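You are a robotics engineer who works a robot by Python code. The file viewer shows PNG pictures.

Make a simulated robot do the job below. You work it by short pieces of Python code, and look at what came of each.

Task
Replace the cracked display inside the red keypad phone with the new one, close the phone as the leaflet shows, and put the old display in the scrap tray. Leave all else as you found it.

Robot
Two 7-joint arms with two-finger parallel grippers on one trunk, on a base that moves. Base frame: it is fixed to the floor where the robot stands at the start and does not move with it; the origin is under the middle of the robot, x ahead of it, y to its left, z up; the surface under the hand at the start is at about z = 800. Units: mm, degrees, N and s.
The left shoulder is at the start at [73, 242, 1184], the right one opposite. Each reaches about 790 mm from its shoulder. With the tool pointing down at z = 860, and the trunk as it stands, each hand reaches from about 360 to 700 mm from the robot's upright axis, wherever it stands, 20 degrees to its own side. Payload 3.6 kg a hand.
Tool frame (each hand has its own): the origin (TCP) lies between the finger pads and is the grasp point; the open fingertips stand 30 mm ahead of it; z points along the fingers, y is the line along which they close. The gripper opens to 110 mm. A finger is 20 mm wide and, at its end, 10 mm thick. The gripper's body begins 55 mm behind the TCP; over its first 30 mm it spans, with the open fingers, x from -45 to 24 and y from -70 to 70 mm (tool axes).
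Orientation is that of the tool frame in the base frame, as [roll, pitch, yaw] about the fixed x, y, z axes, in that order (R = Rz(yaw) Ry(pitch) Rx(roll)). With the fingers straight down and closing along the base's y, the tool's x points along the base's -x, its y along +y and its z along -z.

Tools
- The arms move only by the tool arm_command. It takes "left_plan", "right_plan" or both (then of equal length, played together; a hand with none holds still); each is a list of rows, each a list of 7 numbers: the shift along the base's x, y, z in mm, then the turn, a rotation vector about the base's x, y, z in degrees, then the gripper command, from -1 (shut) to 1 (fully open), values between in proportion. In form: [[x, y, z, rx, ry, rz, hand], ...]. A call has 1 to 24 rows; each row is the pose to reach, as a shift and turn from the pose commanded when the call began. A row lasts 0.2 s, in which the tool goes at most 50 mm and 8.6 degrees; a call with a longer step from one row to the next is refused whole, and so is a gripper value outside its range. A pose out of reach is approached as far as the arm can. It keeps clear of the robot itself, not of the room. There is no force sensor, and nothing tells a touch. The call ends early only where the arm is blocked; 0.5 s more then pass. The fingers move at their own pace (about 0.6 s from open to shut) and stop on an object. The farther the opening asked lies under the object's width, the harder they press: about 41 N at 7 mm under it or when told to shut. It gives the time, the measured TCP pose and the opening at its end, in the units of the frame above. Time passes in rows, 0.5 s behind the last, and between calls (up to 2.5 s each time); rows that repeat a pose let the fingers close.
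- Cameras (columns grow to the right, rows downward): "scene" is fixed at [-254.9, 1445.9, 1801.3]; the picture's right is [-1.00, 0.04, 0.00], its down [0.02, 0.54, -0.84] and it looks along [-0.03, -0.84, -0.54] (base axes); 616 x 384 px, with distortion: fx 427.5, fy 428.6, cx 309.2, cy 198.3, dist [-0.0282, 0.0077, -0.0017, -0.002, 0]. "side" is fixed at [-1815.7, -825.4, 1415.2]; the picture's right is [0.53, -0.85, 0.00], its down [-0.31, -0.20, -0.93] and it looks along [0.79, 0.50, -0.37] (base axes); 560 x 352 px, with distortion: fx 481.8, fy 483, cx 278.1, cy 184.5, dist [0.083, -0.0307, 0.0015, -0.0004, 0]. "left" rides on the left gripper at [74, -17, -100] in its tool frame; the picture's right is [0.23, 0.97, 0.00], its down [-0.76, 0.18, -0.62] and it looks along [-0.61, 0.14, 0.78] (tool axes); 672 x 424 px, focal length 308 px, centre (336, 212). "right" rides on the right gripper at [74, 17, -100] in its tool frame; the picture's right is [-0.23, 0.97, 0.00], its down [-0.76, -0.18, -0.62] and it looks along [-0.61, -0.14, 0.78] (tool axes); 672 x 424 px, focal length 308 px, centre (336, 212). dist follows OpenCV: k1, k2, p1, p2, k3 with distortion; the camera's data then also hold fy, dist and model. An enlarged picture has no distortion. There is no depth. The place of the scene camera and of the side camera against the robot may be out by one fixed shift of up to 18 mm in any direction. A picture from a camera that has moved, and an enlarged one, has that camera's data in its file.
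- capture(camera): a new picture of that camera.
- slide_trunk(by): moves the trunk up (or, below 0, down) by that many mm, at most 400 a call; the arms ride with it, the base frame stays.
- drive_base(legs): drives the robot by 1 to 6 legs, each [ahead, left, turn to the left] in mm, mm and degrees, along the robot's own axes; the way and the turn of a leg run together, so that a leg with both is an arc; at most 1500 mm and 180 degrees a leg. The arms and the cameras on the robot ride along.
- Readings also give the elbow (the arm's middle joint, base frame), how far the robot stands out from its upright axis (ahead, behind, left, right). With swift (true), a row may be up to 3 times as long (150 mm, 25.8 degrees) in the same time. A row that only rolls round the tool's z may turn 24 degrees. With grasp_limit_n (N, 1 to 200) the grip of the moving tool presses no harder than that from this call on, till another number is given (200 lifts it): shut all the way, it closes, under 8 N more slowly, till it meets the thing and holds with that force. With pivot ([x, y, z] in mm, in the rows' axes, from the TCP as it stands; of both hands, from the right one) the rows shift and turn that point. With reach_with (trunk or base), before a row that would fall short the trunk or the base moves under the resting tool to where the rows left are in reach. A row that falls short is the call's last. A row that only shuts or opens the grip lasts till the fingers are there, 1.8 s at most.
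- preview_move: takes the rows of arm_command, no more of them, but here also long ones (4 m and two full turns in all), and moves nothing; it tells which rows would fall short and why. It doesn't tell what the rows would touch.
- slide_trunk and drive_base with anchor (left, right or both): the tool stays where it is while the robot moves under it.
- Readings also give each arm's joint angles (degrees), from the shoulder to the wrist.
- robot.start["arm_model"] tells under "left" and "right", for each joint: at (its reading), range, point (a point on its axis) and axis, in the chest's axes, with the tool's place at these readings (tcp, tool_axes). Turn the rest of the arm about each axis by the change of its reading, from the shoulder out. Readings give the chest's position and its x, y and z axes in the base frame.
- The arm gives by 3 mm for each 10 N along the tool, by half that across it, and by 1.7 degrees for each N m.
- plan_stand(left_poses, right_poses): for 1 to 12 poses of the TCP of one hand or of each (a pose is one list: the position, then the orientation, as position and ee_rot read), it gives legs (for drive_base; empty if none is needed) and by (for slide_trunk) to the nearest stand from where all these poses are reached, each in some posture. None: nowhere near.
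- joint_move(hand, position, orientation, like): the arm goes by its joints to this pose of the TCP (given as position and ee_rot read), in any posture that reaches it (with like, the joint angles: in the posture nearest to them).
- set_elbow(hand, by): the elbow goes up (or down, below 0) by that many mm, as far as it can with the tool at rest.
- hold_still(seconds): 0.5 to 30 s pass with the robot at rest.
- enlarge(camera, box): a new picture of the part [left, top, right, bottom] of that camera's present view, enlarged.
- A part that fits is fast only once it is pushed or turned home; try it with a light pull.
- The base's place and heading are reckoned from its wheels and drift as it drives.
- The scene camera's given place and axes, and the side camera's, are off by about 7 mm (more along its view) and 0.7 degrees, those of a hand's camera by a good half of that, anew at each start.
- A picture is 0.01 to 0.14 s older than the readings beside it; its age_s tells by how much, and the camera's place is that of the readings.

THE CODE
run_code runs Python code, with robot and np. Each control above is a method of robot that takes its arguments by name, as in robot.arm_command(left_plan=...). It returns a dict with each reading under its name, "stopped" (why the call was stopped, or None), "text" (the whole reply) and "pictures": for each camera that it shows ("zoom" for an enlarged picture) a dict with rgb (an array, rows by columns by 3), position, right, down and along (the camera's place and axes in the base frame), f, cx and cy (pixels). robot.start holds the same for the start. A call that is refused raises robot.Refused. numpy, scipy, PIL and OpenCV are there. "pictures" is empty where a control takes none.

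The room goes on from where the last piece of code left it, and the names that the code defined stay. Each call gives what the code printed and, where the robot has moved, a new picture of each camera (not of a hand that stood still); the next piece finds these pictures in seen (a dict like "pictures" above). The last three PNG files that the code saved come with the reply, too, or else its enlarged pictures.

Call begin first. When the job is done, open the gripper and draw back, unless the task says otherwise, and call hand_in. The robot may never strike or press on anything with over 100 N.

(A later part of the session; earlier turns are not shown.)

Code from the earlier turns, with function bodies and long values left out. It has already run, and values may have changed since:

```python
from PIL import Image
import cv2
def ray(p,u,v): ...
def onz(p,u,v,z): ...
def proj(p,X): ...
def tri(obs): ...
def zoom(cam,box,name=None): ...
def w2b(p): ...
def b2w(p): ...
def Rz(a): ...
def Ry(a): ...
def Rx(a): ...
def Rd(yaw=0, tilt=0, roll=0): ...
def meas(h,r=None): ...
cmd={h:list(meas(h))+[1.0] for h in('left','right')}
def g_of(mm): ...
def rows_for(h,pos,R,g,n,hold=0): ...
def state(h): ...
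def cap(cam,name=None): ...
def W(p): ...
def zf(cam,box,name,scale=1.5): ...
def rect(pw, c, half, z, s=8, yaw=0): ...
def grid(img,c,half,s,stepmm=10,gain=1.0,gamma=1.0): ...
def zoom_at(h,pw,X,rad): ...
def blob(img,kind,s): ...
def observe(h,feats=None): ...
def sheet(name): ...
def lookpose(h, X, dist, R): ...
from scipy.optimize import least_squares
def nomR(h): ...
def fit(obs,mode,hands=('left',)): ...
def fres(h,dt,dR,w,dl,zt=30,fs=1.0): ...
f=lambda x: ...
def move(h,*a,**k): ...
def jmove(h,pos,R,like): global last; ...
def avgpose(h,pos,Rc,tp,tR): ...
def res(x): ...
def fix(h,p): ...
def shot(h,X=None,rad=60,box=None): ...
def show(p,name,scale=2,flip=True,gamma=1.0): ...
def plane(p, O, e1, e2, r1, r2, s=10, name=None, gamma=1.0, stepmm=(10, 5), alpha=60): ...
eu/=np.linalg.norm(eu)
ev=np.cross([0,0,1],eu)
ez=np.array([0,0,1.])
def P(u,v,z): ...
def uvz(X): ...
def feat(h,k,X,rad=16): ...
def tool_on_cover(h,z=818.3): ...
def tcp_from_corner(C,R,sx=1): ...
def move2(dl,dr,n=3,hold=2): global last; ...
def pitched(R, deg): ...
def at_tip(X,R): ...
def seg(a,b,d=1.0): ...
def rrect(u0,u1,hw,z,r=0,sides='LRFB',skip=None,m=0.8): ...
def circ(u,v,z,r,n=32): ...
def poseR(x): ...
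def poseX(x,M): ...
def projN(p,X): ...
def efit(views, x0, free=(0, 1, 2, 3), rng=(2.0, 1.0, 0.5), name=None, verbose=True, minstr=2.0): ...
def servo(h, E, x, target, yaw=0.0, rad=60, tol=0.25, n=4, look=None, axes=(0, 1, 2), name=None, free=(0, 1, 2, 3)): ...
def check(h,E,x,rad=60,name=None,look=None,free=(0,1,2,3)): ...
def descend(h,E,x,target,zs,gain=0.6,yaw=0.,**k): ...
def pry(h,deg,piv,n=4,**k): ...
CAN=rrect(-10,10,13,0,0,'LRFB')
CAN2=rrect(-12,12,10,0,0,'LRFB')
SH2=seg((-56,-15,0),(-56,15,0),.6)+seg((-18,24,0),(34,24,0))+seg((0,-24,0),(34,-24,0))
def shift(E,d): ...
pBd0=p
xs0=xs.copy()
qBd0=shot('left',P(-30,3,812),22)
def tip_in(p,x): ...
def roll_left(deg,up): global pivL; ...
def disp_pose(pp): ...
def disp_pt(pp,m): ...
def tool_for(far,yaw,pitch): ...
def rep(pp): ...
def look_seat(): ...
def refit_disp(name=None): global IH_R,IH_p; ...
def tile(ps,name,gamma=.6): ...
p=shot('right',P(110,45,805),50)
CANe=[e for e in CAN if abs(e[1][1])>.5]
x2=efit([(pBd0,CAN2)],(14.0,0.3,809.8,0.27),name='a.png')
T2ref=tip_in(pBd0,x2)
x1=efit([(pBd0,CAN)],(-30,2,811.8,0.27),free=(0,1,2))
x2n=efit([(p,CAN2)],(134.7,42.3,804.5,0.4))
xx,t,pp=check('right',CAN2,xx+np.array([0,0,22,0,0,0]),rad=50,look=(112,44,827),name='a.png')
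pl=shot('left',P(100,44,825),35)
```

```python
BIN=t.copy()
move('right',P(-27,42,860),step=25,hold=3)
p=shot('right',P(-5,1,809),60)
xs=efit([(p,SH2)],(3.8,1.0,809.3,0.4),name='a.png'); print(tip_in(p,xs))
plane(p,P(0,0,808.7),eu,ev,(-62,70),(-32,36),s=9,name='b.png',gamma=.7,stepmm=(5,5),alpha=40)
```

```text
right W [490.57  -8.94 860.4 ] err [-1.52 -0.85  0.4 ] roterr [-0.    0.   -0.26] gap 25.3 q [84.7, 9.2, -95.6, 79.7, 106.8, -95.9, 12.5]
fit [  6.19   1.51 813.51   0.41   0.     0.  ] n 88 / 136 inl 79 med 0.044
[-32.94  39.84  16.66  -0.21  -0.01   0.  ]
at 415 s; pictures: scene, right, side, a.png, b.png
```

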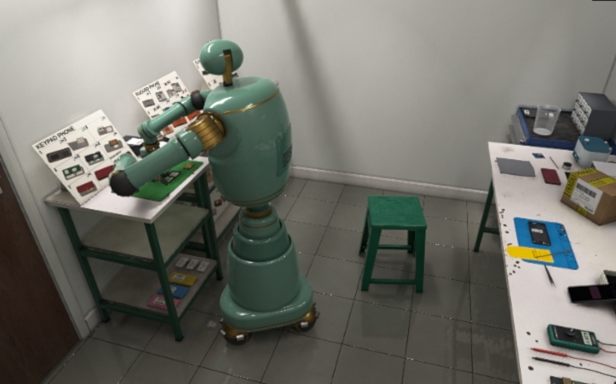

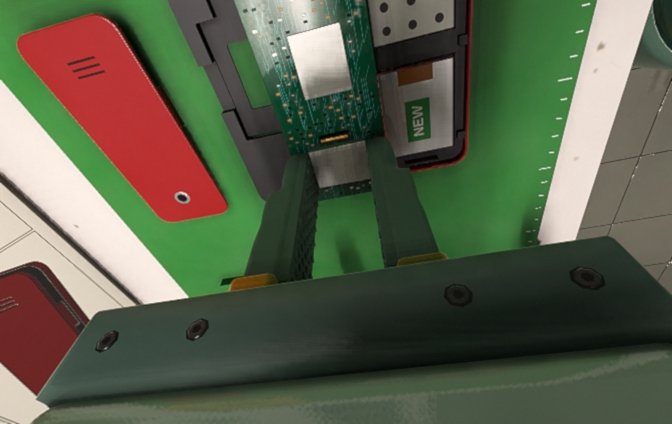

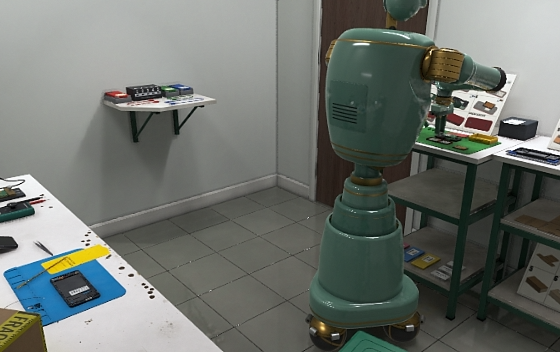

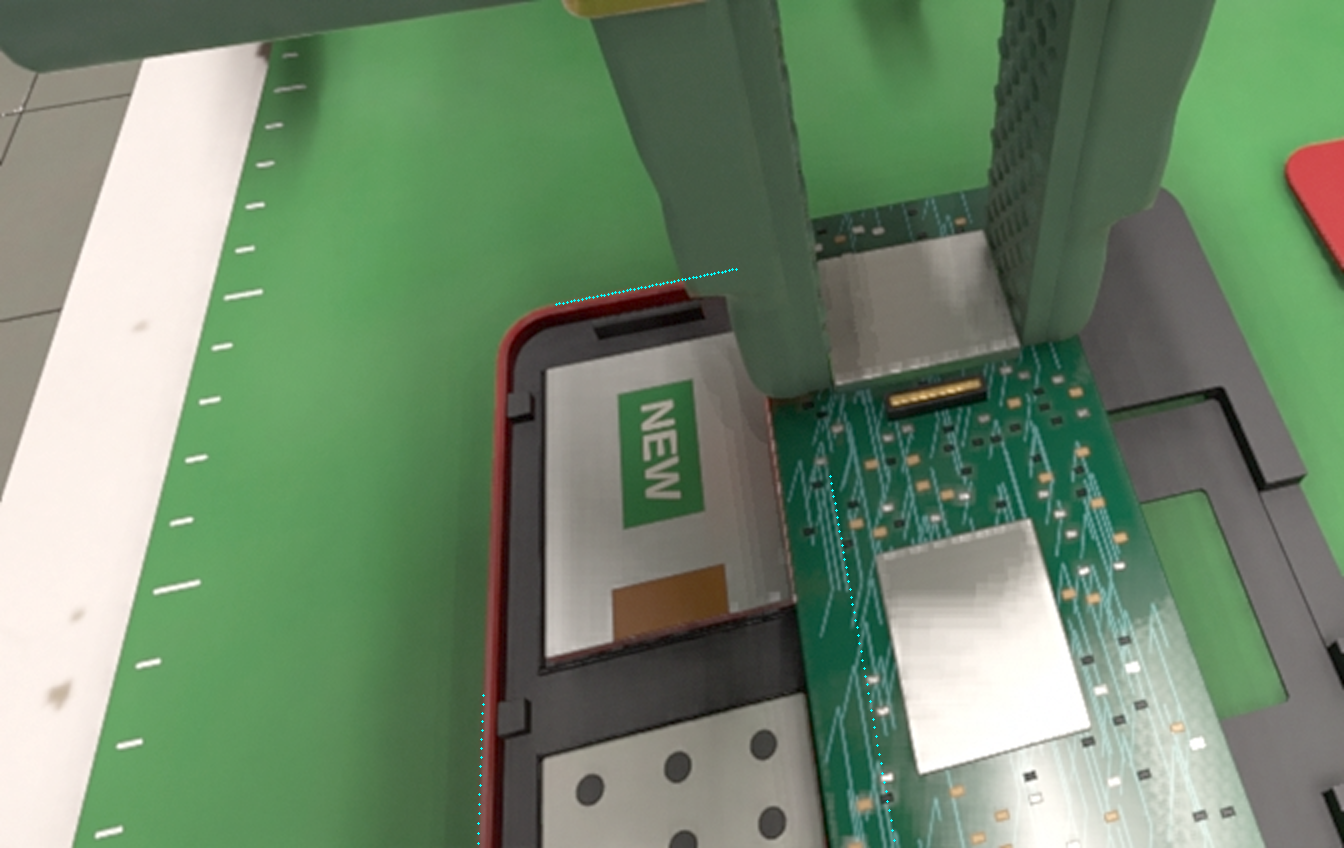

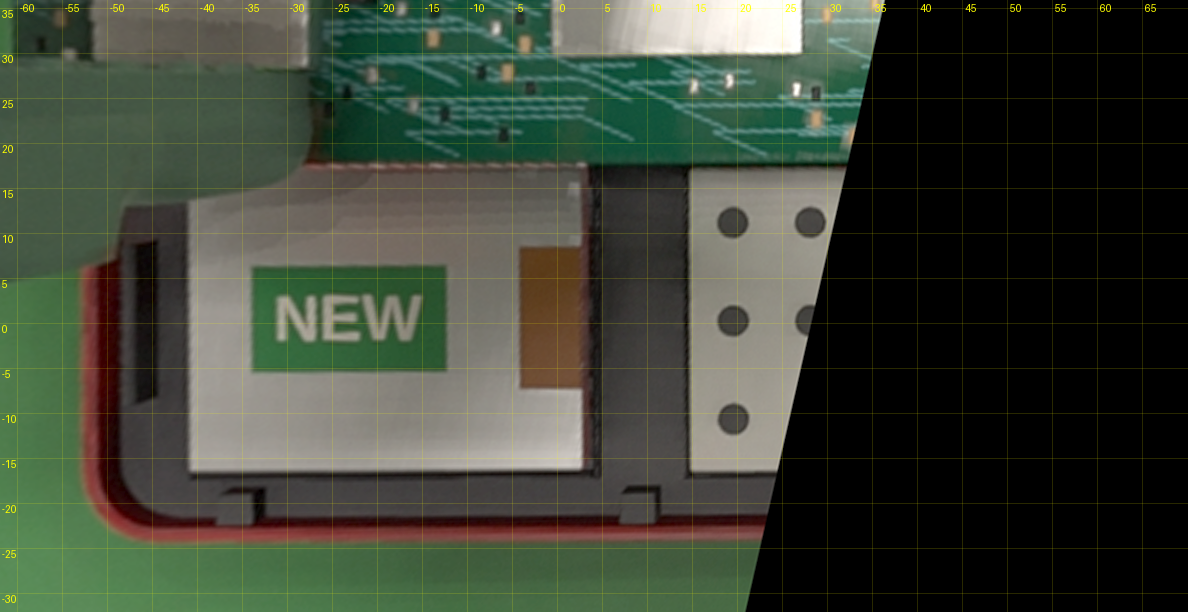

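```python
move('right',P(-27.65,0.8,858),step=20,quiet=True)
move('right',P(-27.65,0.8,846),step=4,hold=3)
def look_board(fit=True):
    p=shot('right',P(-8,1,809),52)
    xs=efit([(p,SH2)],(3.4,0.4,809.3,0.4),name='a.png',rng=(1.5,.8,.5)); t=tip_in(p,xs); print('tip',t)
    pl=shot('left',P(-30,1,810),22); show(pl,'l.png',2,gamma=.7)
    return p,xs,t
p,xs,t=look_board()
```

```text
right W [450.24  -6.49 845.1 ] err [-0.7  -0.47 -0.9 ] roterr [-0.1  -0.1  -0.06] gap 25.3 q [83.4, 11.0, -98.2, 88.9, 103.4, -94.4, 20.0]
fit [  2.24   1.5  806.75   0.37   0.     0.  ] n 128 / 136 inl 128 med 0.025
tip [-29.96  -1.44   8.27  -0.04   0.     0.08]
at 417 s; pictures: scene, right, side, a.png, l.png
```

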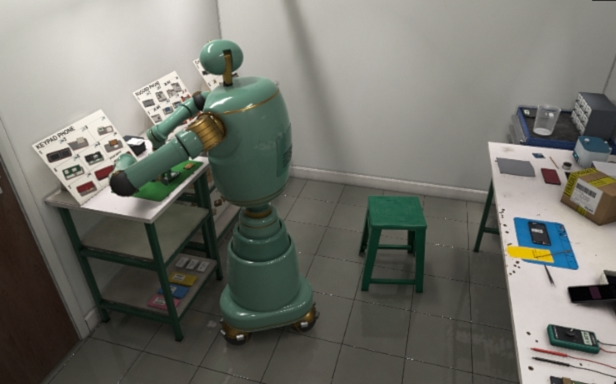

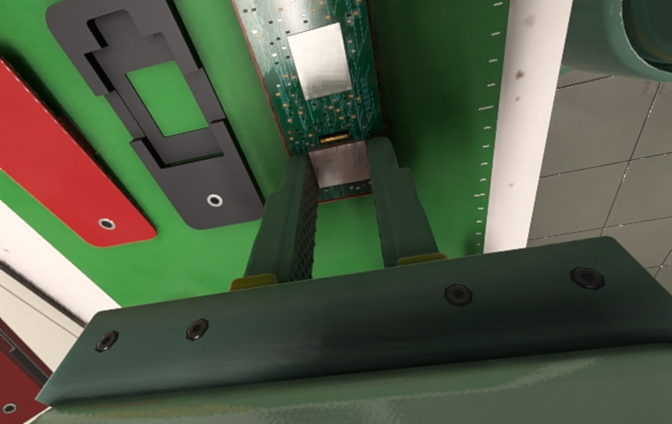

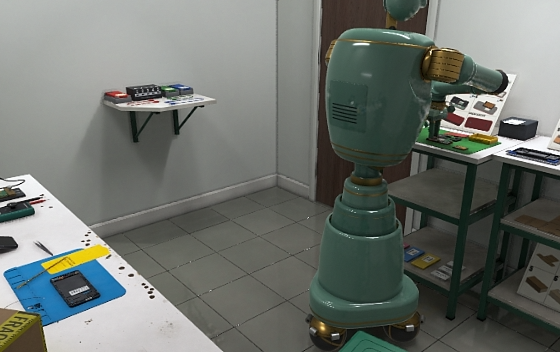

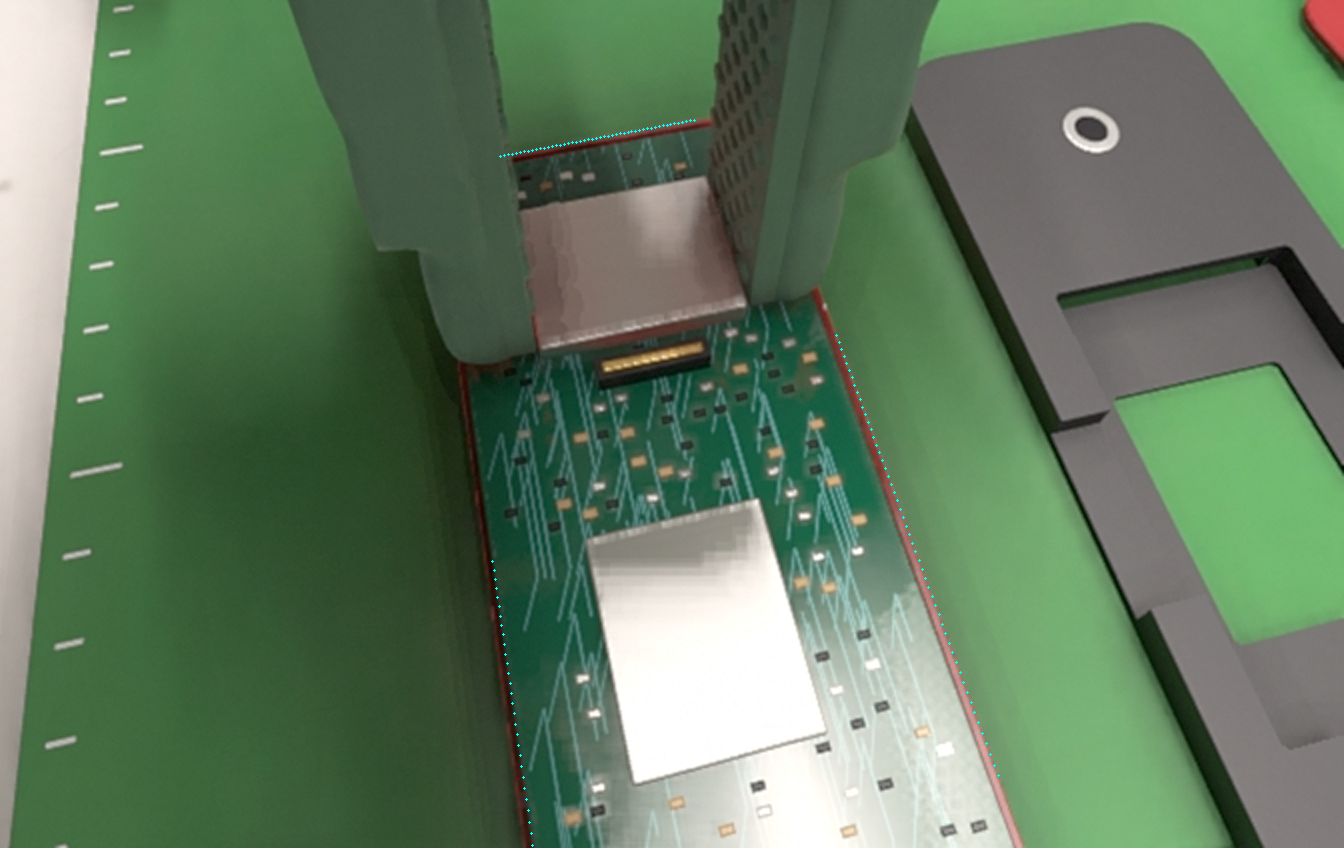

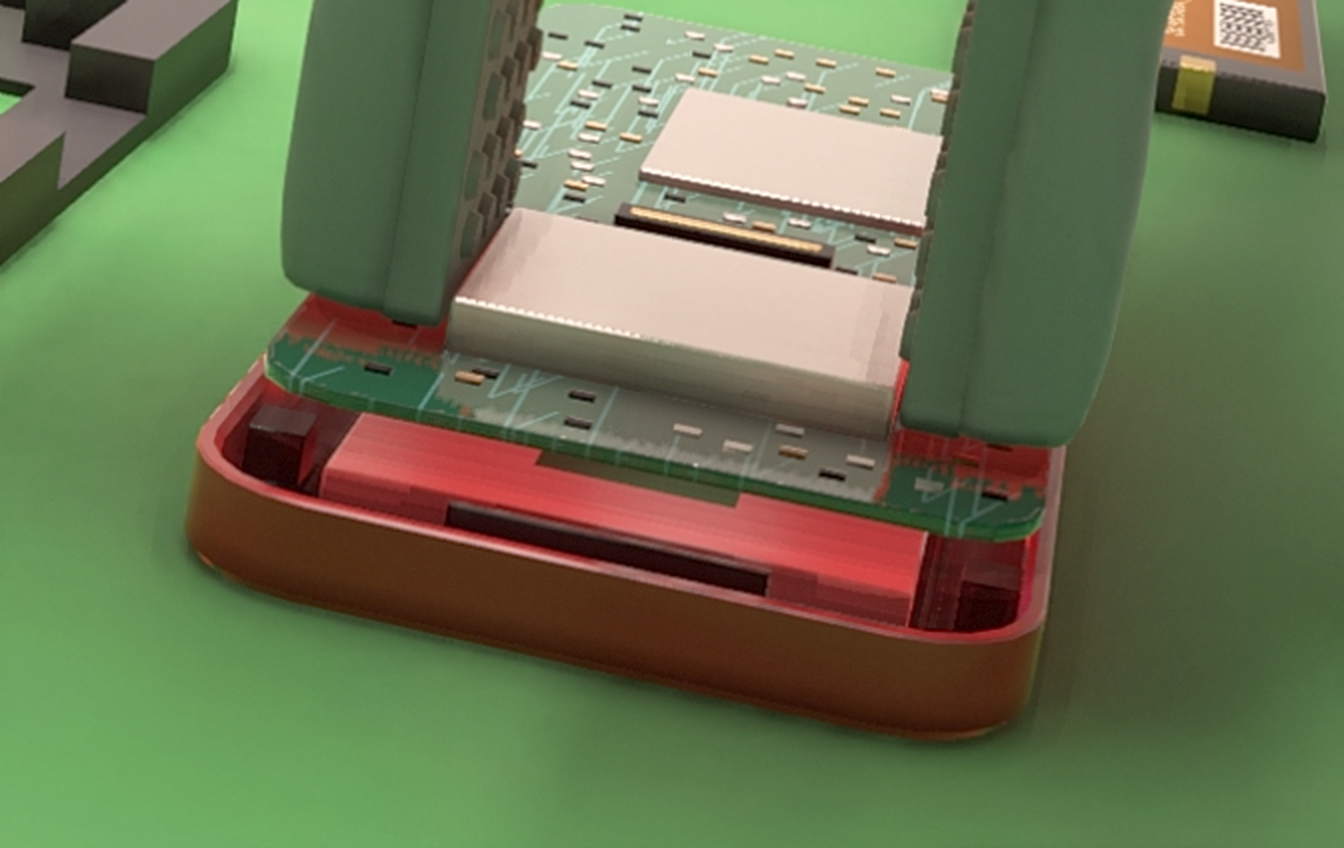

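```python
print(uvz(p['tp']), uvz(pBd0['tp']))
def rimview(p,z,name,c=(3.4,0.5)):
    A=plane(p,P(0,0,z),eu,ev,(-60,45),(c[1]-29,c[1]+29),s=12,gamma=.6,stepmm=(5,2),alpha=25); A.save(name)
rimview(p,808.5,'b.png')
q=shot('right',P(10,1,809),28); 
plane(q,P(0,0,808.5),eu,ev,(-15,40),(-28,30),s=16,name='c.png',gamma=.6,stepmm=(5,2),alpha=25)
```

```text
[-27.71  -0.18 845.02] [-29.94   2.15 839.37]
at 417 s; pictures: b.png, c.png
```

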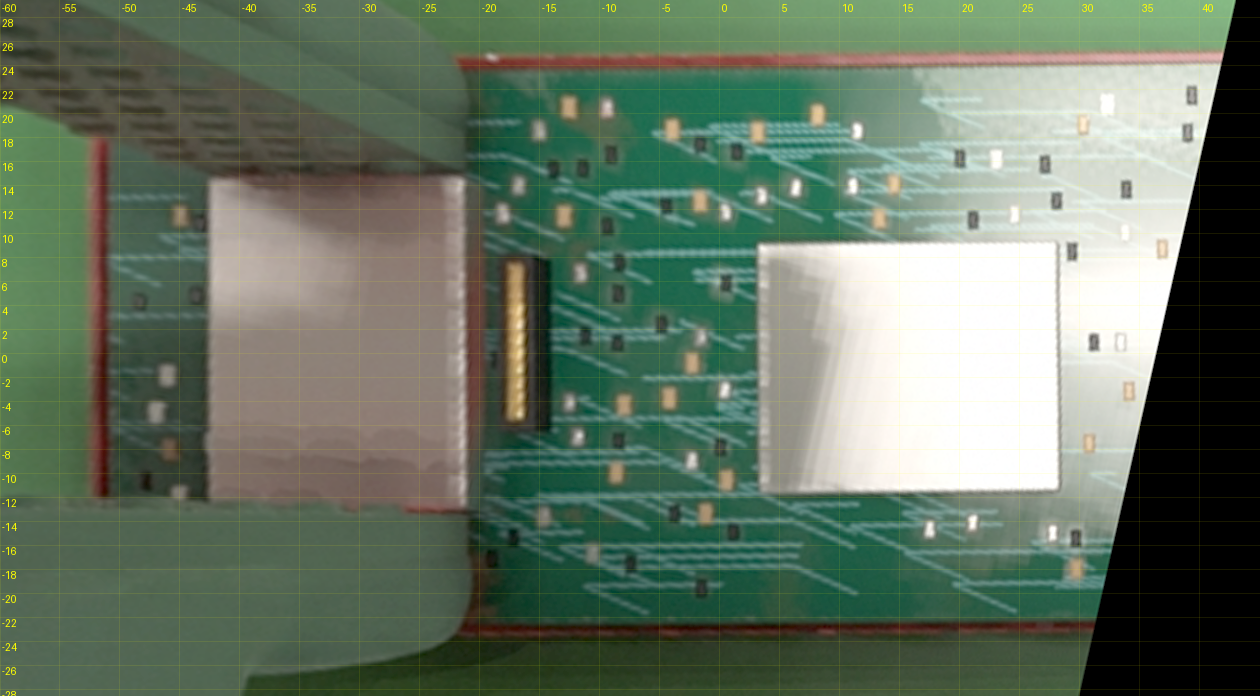

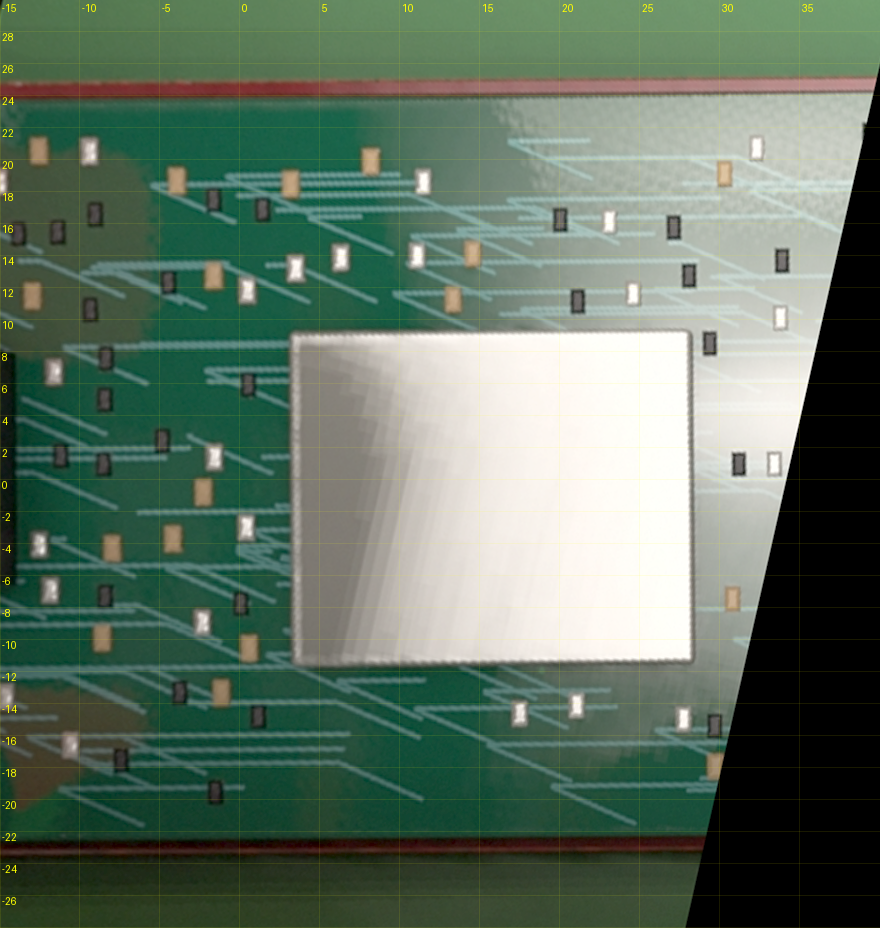

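```python
def rfit(p,E,x0,free=(0,1,2,3),rng=(1.5,.8,.5),name=None,ch=1,sg=1,minstr=3):
    x=np.array(list(x0)+[0]*(6-len(x0)),float); free=list(free)
    lab=cv2.GaussianBlur(cv2.cvtColor((p['rgb']/255.).astype(np.float32),cv2.COLOR_RGB2Lab),(0,0),.8)[...,ch].copy()
    M=np.array([e[0] for e in E]);T=np.array([e[1] for e in E])
    N=np.stack([-T[:,1],T[:,0],0*T[:,0]],1); N*=np.sign((N*M).sum(1))[:,None]
    for r in rng:
        a,w=projN(p,poseX(x,M)); b,_=projN(p,poseX(x,M+.1*T)); c,_=projN(p,poseX(x,M+.1*N))
        t=b-a; t/=np.linalg.norm(t,axis=1)[:,None]; n=np.stack([-t[:,1],t[:,0]],1); n*=np.sign((n*(c-a)).sum(1))[:,None]
        sc=p['f']/w; ss=np.linspace(-r,r,61); Q=a[:,None,:]+n[:,None,:]*(ss[None,:]*sc[:,None])[...,None]
        def sm(o):
            acc=0
            for k in(-1.5,0,1.5):
                q=(Q+n[:,None,:]*o+t[:,None,:]*k-.5).astype(np.float32); acc=acc+cv2.remap(lab,q[...,0],q[...,1],cv2.INTER_LINEAR,borderMode=cv2.BORDER_REPLICATE)
            return acc/3
        G=sg*(sm(-1.)-sm(1.)); j=G.argmax(1); st=G.max(1)
        ok=(j>0)&(j<60)&(st>minstr)&(a[:,0]>3)&(a[:,0]<669)&(a[:,1]>3)&(a[:,1]<421)
        q=Q[np.arange(len(j)),j][ok]
        def res(y):
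            xx=x.copy(); xx[free]=y
            return ((projN(p,poseX(xx,M[ok]))[0]-q)*n[ok]).sum(1)/sc[ok]
        s=least_squares(res,x[free],loss='cauchy',f_scale=0.12); x[free]=s.x
    print('rfit',x,'n',len(s.fun),'/',len(M),'inl',int((abs(s.fun)<.2).sum()),'med',round(float(np.median(abs(s.fun))),3))
    if name:
        im=cv2.resize(((p['rgb']/255.)**.7*255).astype(np.uint8),None,fx=2,fy=2,interpolation=cv2.INTER_CUBIC)
        for q in projN(p,poseX(x,M))[0]: cv2.circle(im,(int(q[0]*2),int(q[1]*2)),1,(0,255,255),-1)
        Image.fromarray(im[::-1,::-1]).save(name)
    return x
SH4=seg((-56,-7,0),(-56,13,0),.5)+seg((-18,24,0),(36,24,0))+seg((-18,-24,0),(26,-24,0))
x=rfit(pBd0,SH4,xs0); print('ref',tip_in(pBd0,x))
x=rfit(p,SH4,(4,.6,809.3,.4)); print('now',tip_in(p,x))
```

```text
rfit [  0.39   1.84 809.43   0.31   0.     0.  ] n 138 / 138 inl 138 med 0.034
ref [-30.37   0.4   -0.06  -0.04  -0.07  -0.13]
rfit [  4.34   0.65 809.7    0.44   0.     0.  ] n 138 / 138 inl 138 med 0.018
now [-32.06  -0.53   5.32  -0.11   0.     0.08]
at 417 s; pictures: none, as the robot has not moved
```

```python
def sh_check(E=SH4,name=None,look=(-8,1,809),rad=52,x0=(4.2,.7,809.4,.4),free=(0,1,2,3)):
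    p=shot('right',P(*look),rad); x=rfit(p,E,x0,name=name,rng=(2,1,.5),free=free); t=tip_in(p,x); print('  tip',t); return x,t,p
def sh_desc(target,zs,gain=.7,yaw=0.,**k):
    x,t,p=sh_check(**k)
    for z in zs:
        e=np.array([(target[0]-t[0])*gain,(target[1]-t[1])*gain,z-t[2]]); ey=(yaw-t[3])*gain
        if np.abs(e[:2]).max()>3 or abs(e[2])>12: print('too far'); break
        move('right',R=Rz(ey)@cmd['right'][1],d=poseR(x)@e,hold=3,step=1.0,quiet=True)
        x,t,p=sh_check(**k)
    return x,t,p
x,t,p=sh_desc((-31.1,0.42),[4.0,3.2,2.8],yaw=-0.15,name='a.png')
pl=shot('left',P(-30,1,810),22); show(pl,'l.png',2,gamma=.7)
```

```text
rfit [  4.34   0.64 809.7    0.44   0.     0.  ] n 138 / 138 inl 138 med 0.02
  tip [-32.06  -0.53   5.32  -0.11   0.     0.08]
rfit [  4.11   0.78 809.14   0.33   0.     0.  ] n 109 / 138 inl 109 med 0.034
  tip [-30.99   0.71   4.65  -0.06  -0.06  -0.02]
rfit [  4.38   0.58 809.63   0.34   0.     0.  ] n 138 / 138 inl 138 med 0.029
  tip [-30.78  -0.4    3.51  -0.05  -0.07  -0.  ]
rfit [  4.25   0.83 809.67   0.24   0.     0.  ] n 138 / 138 inl 138 med 0.029
  tip [-30.9    0.47   2.5   -0.     0.03   0.  ]
at 420 s; pictures: scene, right, side, a.png, l.png
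```

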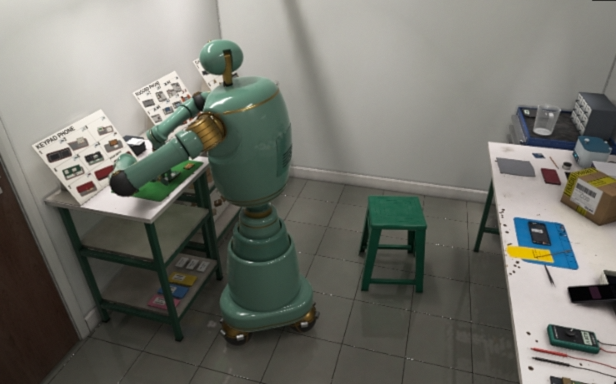

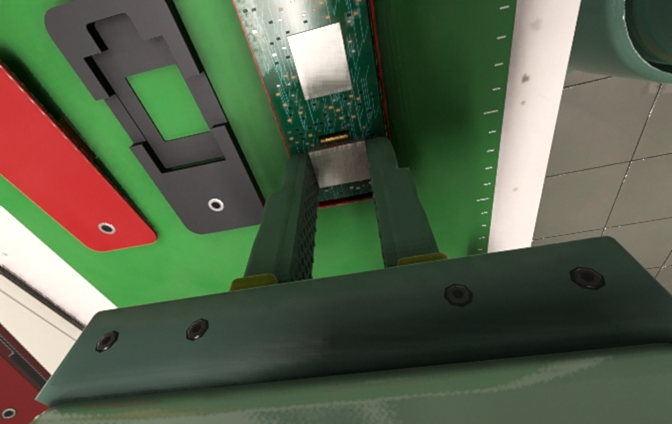

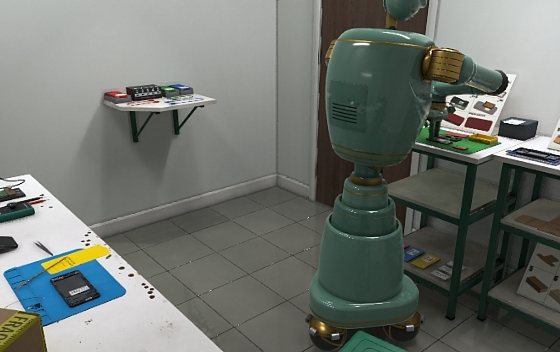

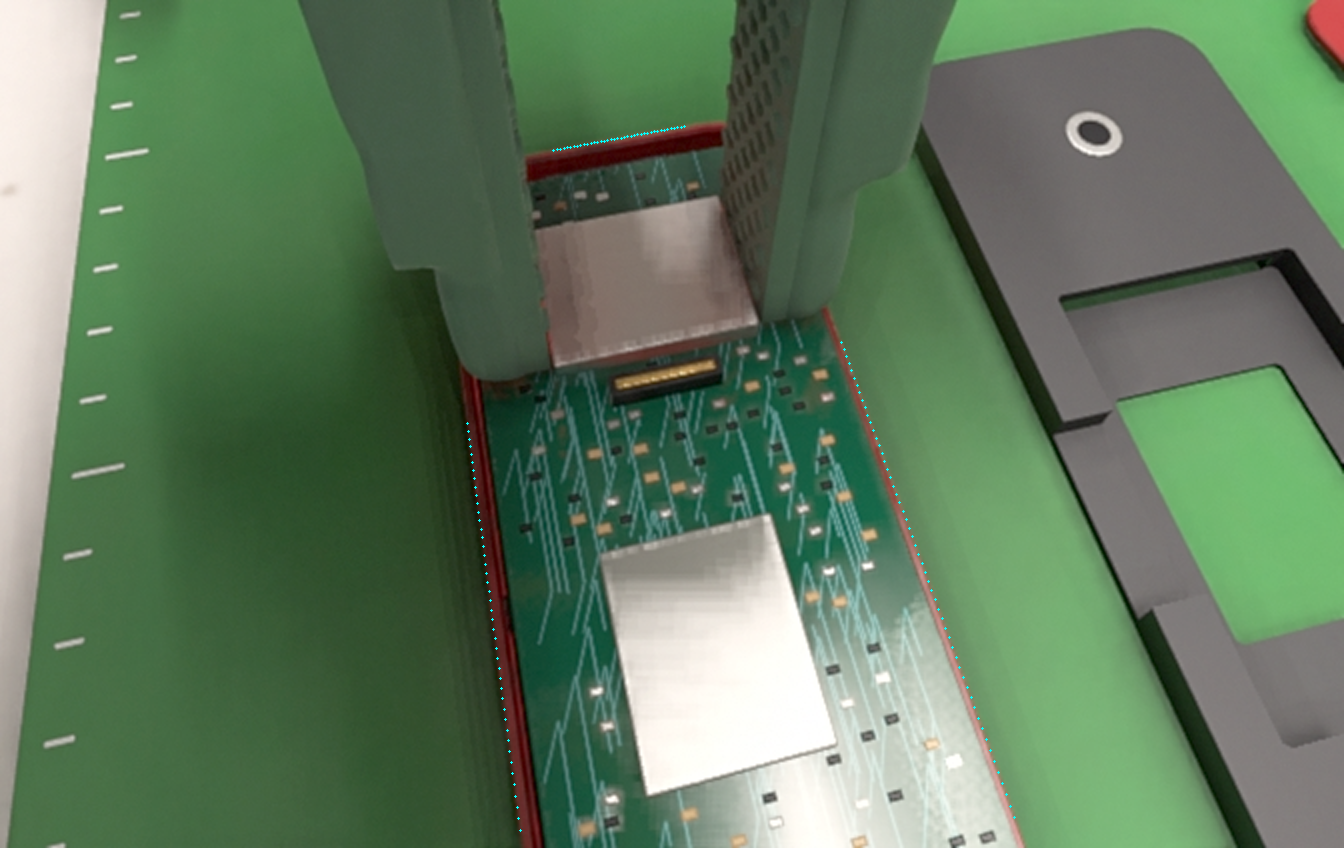

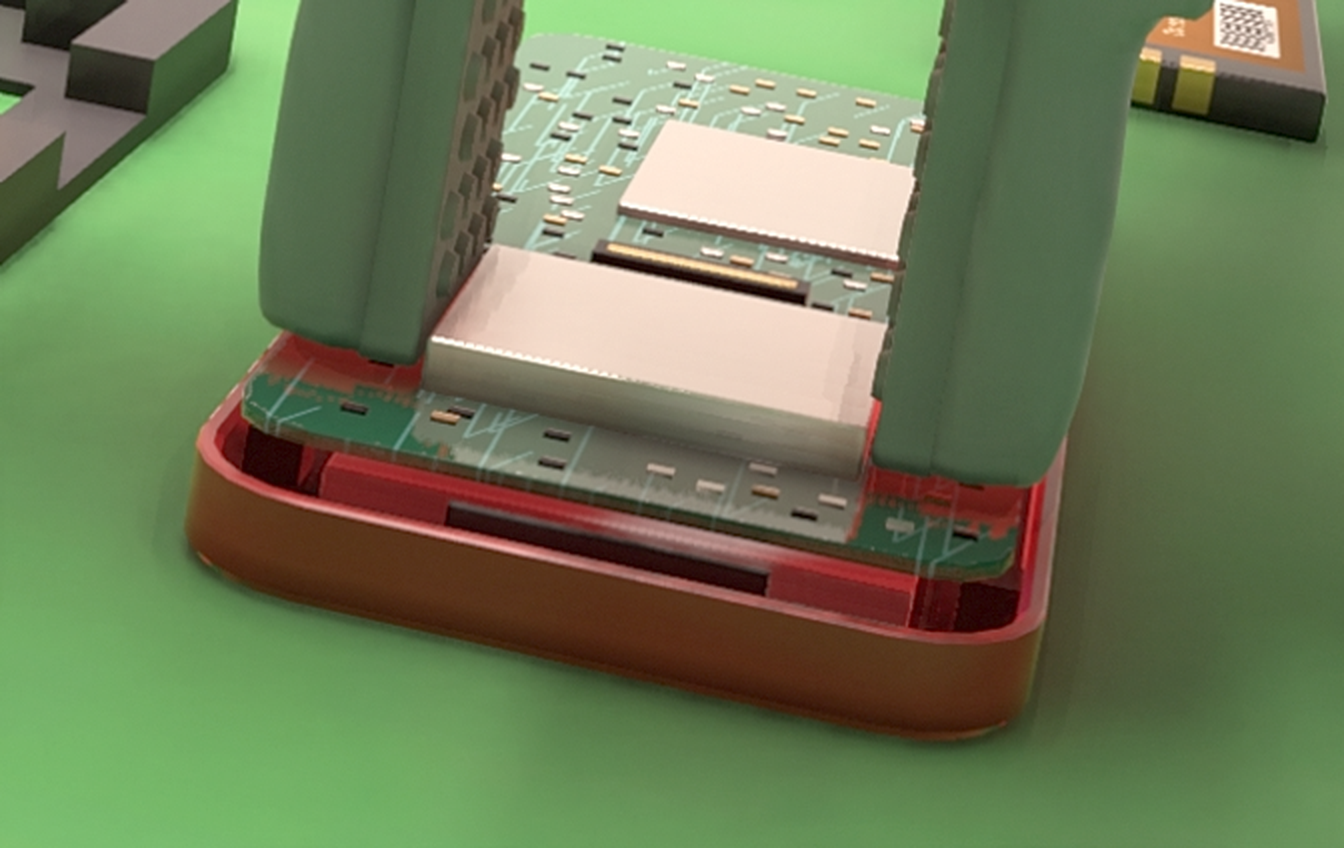

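```python
x,t,p=sh_desc((-31.1,0.42),[1.3,0.3],gain=.5,yaw=-0.15,name='a.png')
xx,tt,pp=check('right',CAN2,(x[0]+13.2,x[1]-1.3,807.9,.3),rad=52,look=(-8,1,809))
pl=shot('left',P(-30,1,810),22); show(pl,'l.png',2,gamma=.7)
show(qBd0,'q.png',2,gamma=.7)
```

```text
rfit [  4.22   0.84 809.63   0.25   0.     0.  ] n 138 / 138 inl 138 med 0.022
  tip [-30.87   0.46   2.53  -0.01   0.03   0.  ]
rfit [  3.5    0.43 808.78   0.25   0.     0.  ] n 138 / 138 inl 138 med 0.031
  tip [-30.61   0.39   1.57   0.02  -0.04  -0.02]
rfit [  3.99   0.95 809.07   0.33   0.     0.  ] n 138 / 138 inl 138 med 0.027
  tip [-31.42   0.44   1.14  -0.07  -0.04   0.  ]
  part [ 16.82  -0.23 807.95   0.47   0.     0.  ] tip [-44.24   1.8    2.26  -0.22  -0.04   0.  ]
at 422 s; pictures: scene, side, a.png, l.png, q.png
```

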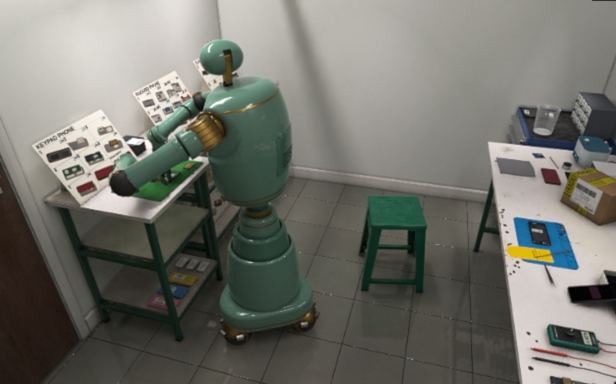

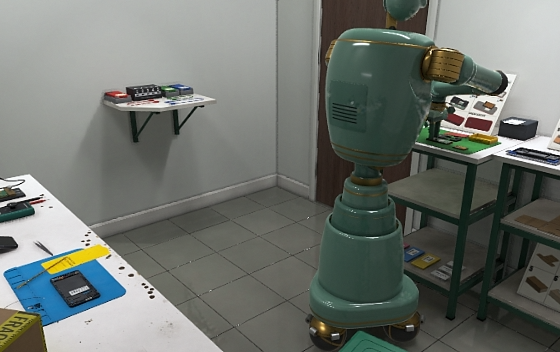

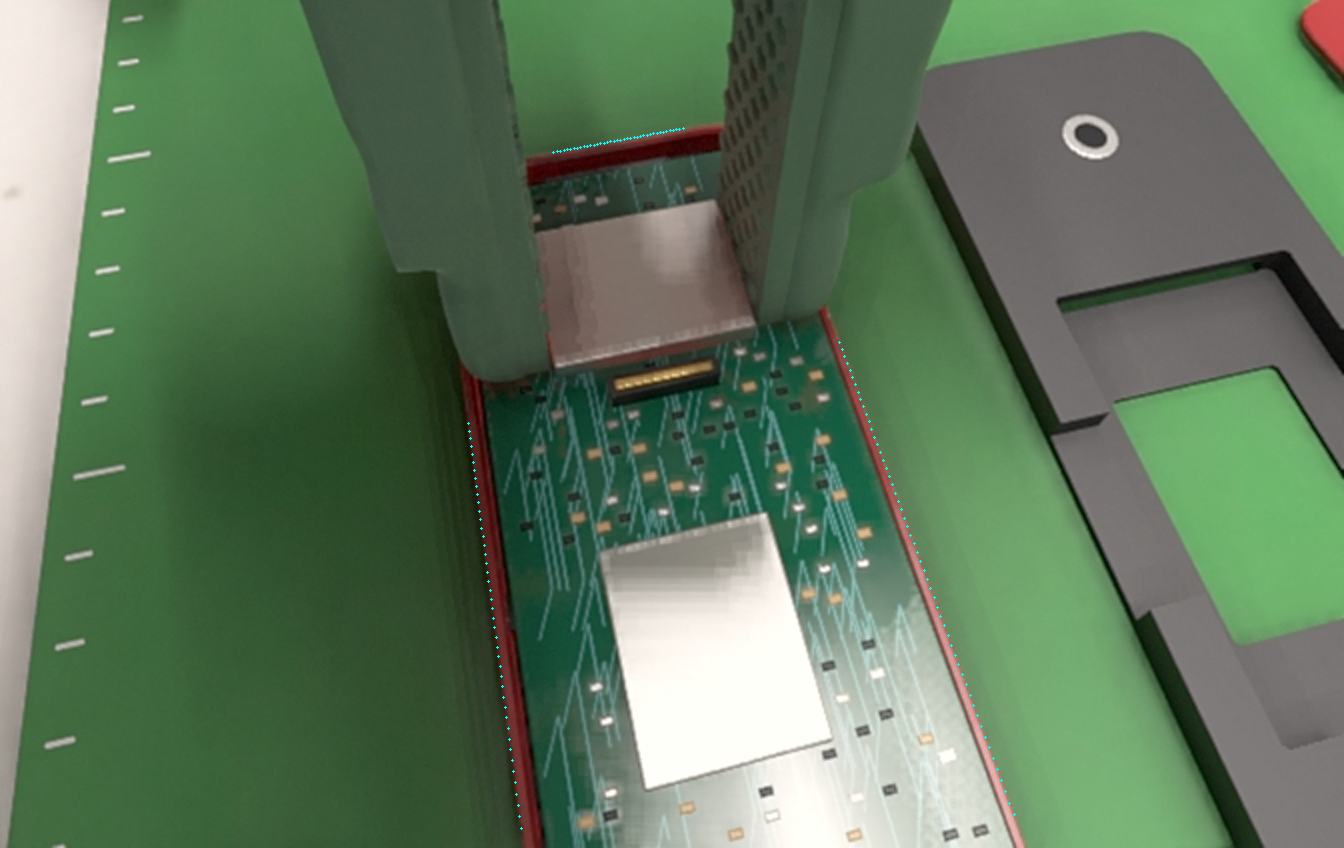

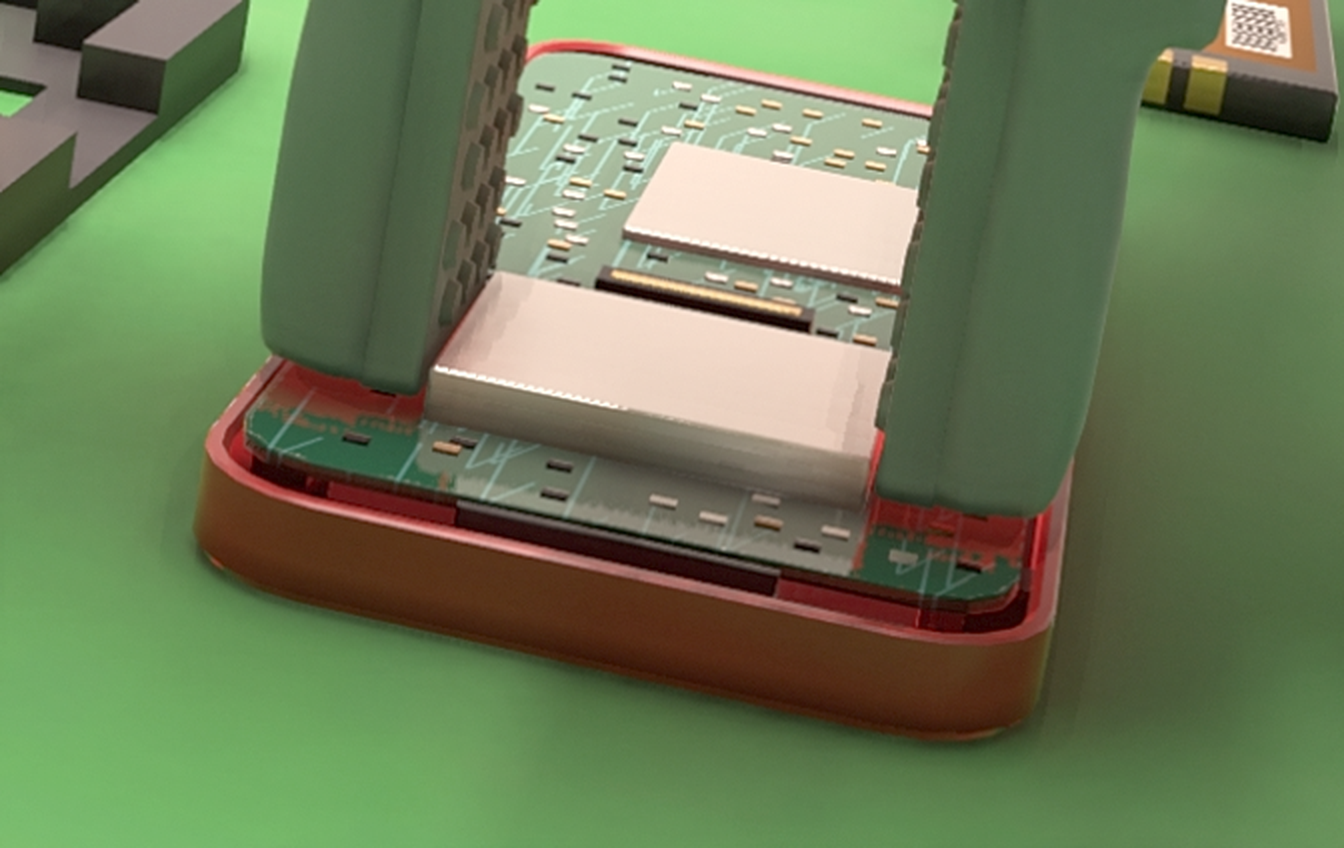

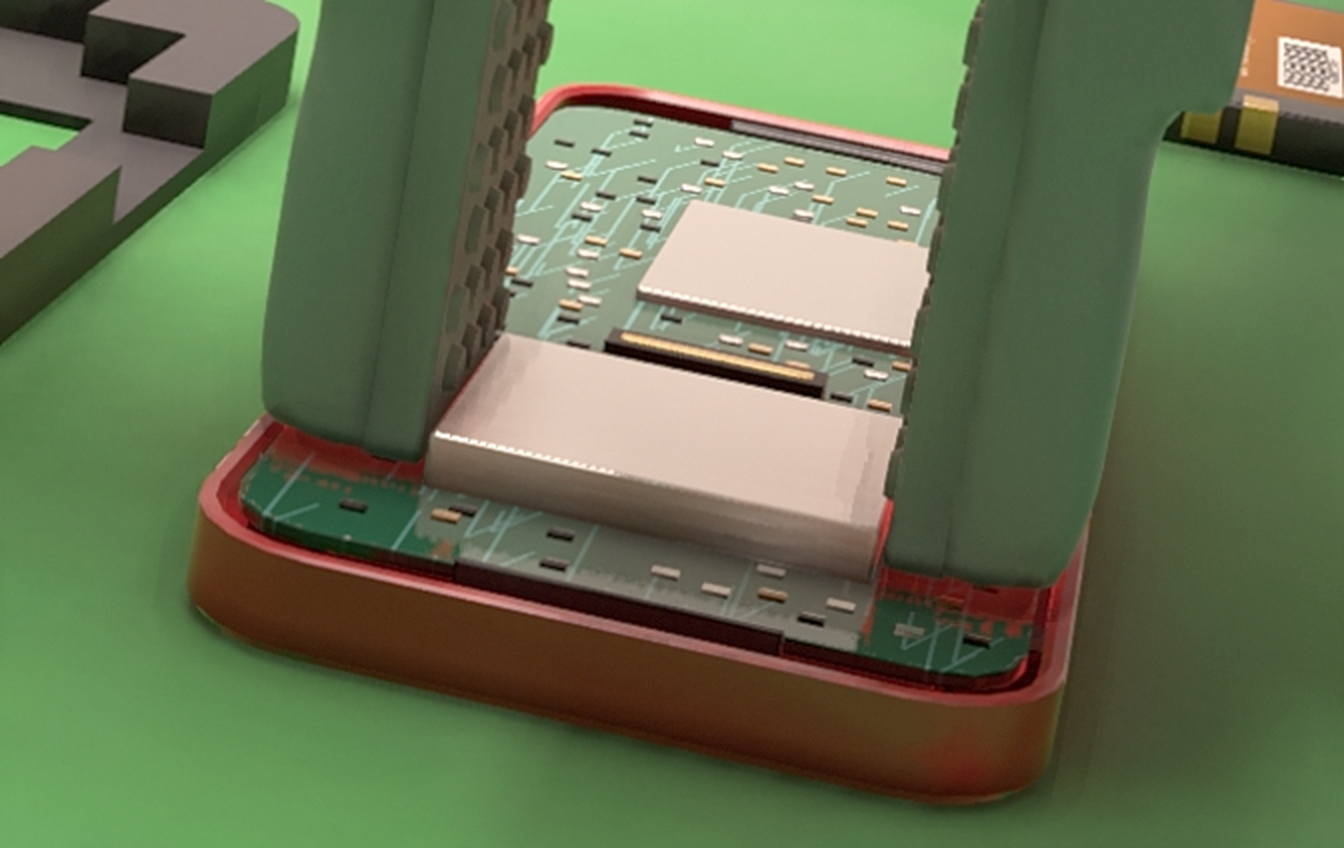

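```python
move('right',d=-1.1*ez+0.15*eu,step=.4,hold=3,quiet=True)
x,t,p=sh_check(name='a.png')
xx,tt,pp=check('right',CAN2,(x[0]+13.2,x[1]-1.3,807.5,.3),rad=52,look=(-8,1,809))
pl=shot('left',P(-30,1,810),22); show(pl,'l.png',2,gamma=.7)
```

```text
rfit [  3.59   1.37 809.22   0.34   0.     0.  ] n 138 / 138 inl 138 med 0.03
  tip [-31.14  -0.06   0.14  -0.08  -0.04   0.02]
  part [ 16.71  -0.3  807.06   0.48   0.     0.  ] tip [-44.25   1.79   2.3   -0.22  -0.04   0.02]
at 424 s; pictures: scene, side, a.png, l.png
```

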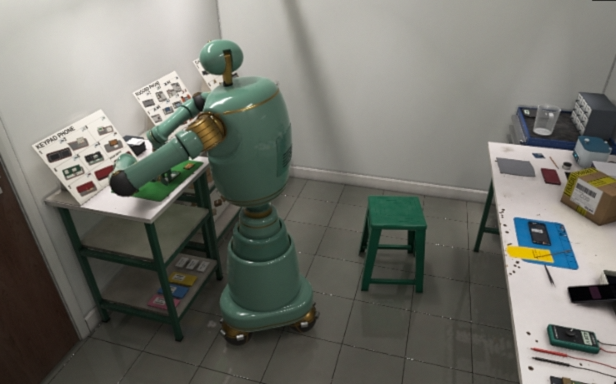

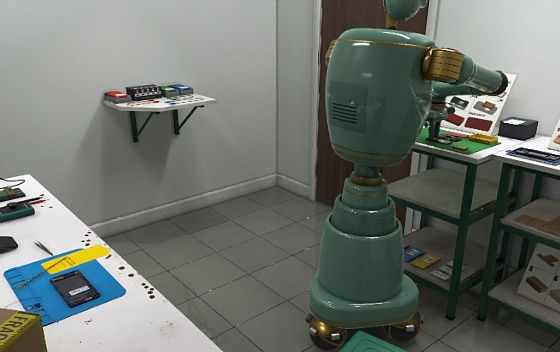

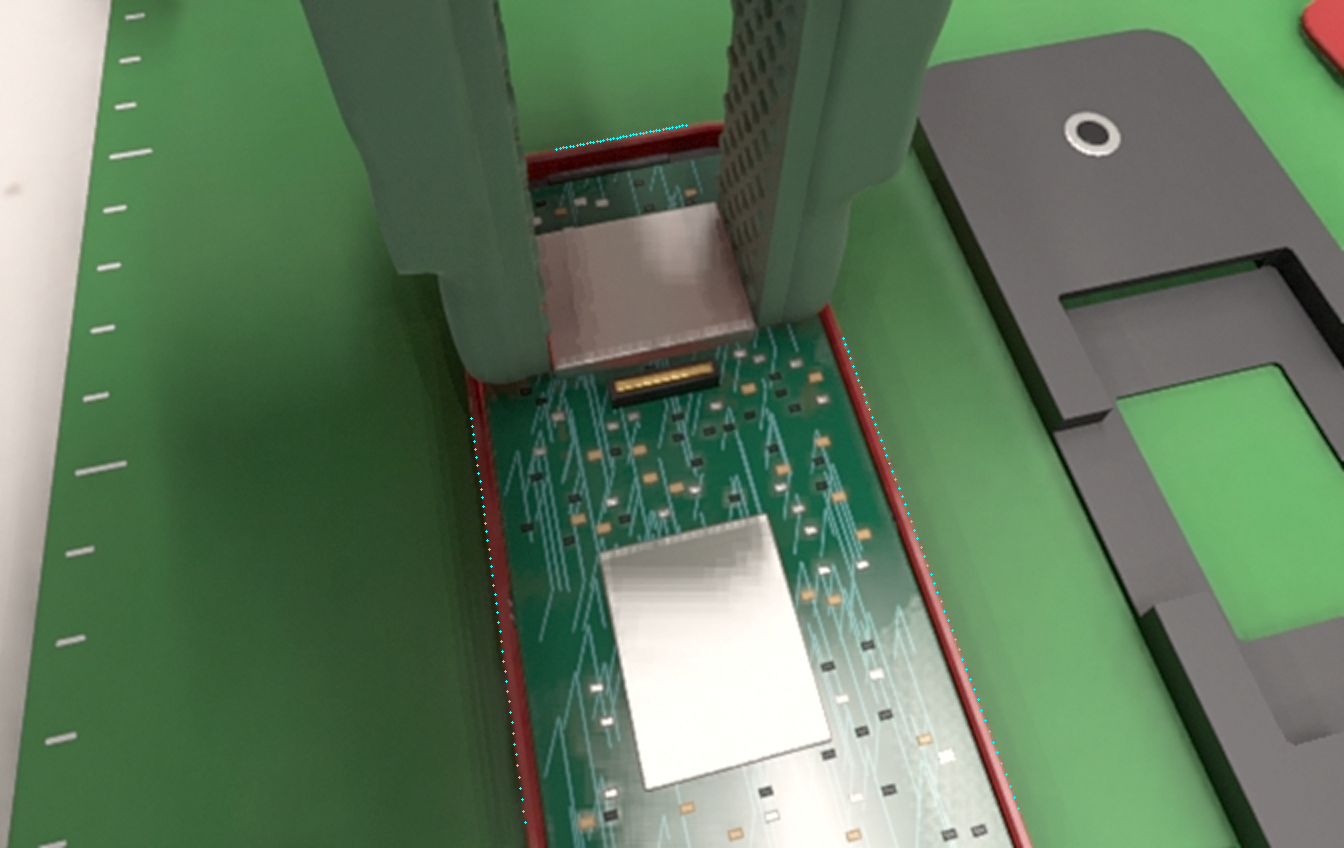

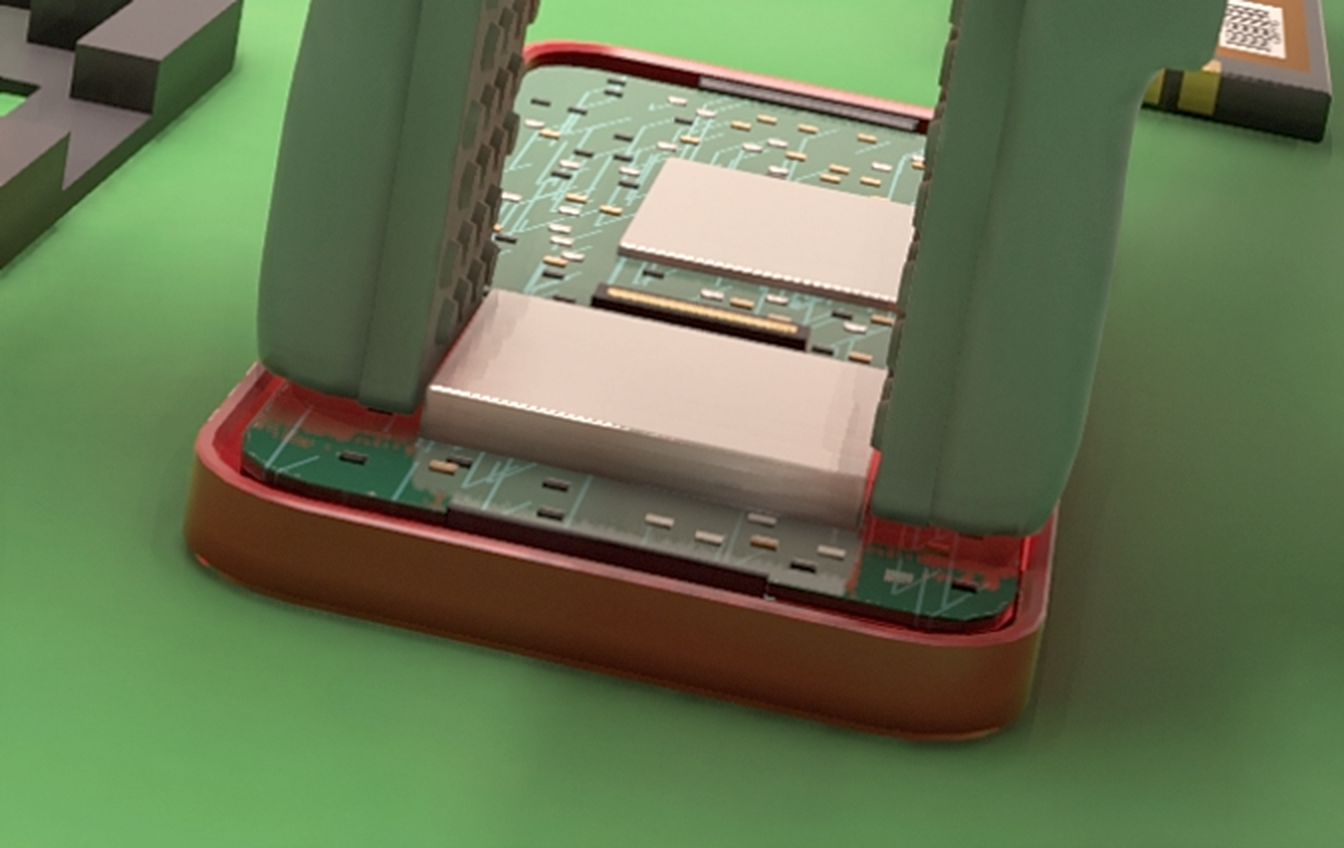

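```python
move('right',gap=32,hold=7,quiet=True)
move('right',d=12*ez,step=3,hold=2,quiet=True)
x,t,p=sh_check(name='a.png')
xx,tt,pp=check('right',CAN2,(x[0]+13.2,x[1]-1.3,807.5,.3),rad=52,look=(-8,1,809))
print('can2 rel shell',xx[:4]-x[:4],' ref',x2[:4]-np.array([0.39,1.84,809.43,0.31]))
pl=shot('left',P(-25,1,810),25); show(pl,'l.png',2,gamma=.7)
move('right',P(-2,1,880),gap=58,step=20,hold=3)
pr=shot('right',P(4,20,808),75); show(pr,'r.png',2,gamma=.7)
```

```text
rfit [  4.49   1.75 809.76   0.54   0.     0.  ] n 138 / 138 inl 138 med 0.018
  tip [-31.26   0.67  12.08  -0.47  -0.02   0.08]
  part [ 17.46   0.03 807.24   0.34   0.     0.  ] tip [-44.22   2.36  14.6   -0.26  -0.02   0.08]
can2 rel shell [12.97 -1.72 -2.51 -0.2 ]  ref [13.2  -1.29 -1.9   0.08]
right W [450.24 -31.09 880.4 ] err [-0.    0.57  0.4 ] roterr [-0.   -0.1  -0.14] gap 58.4 q [87.7, 16.5, -97.4, 95.8, 107.8, -96.9, 21.9]
at 428 s; pictures: scene, right, side, a.png, l.png, r.png
```

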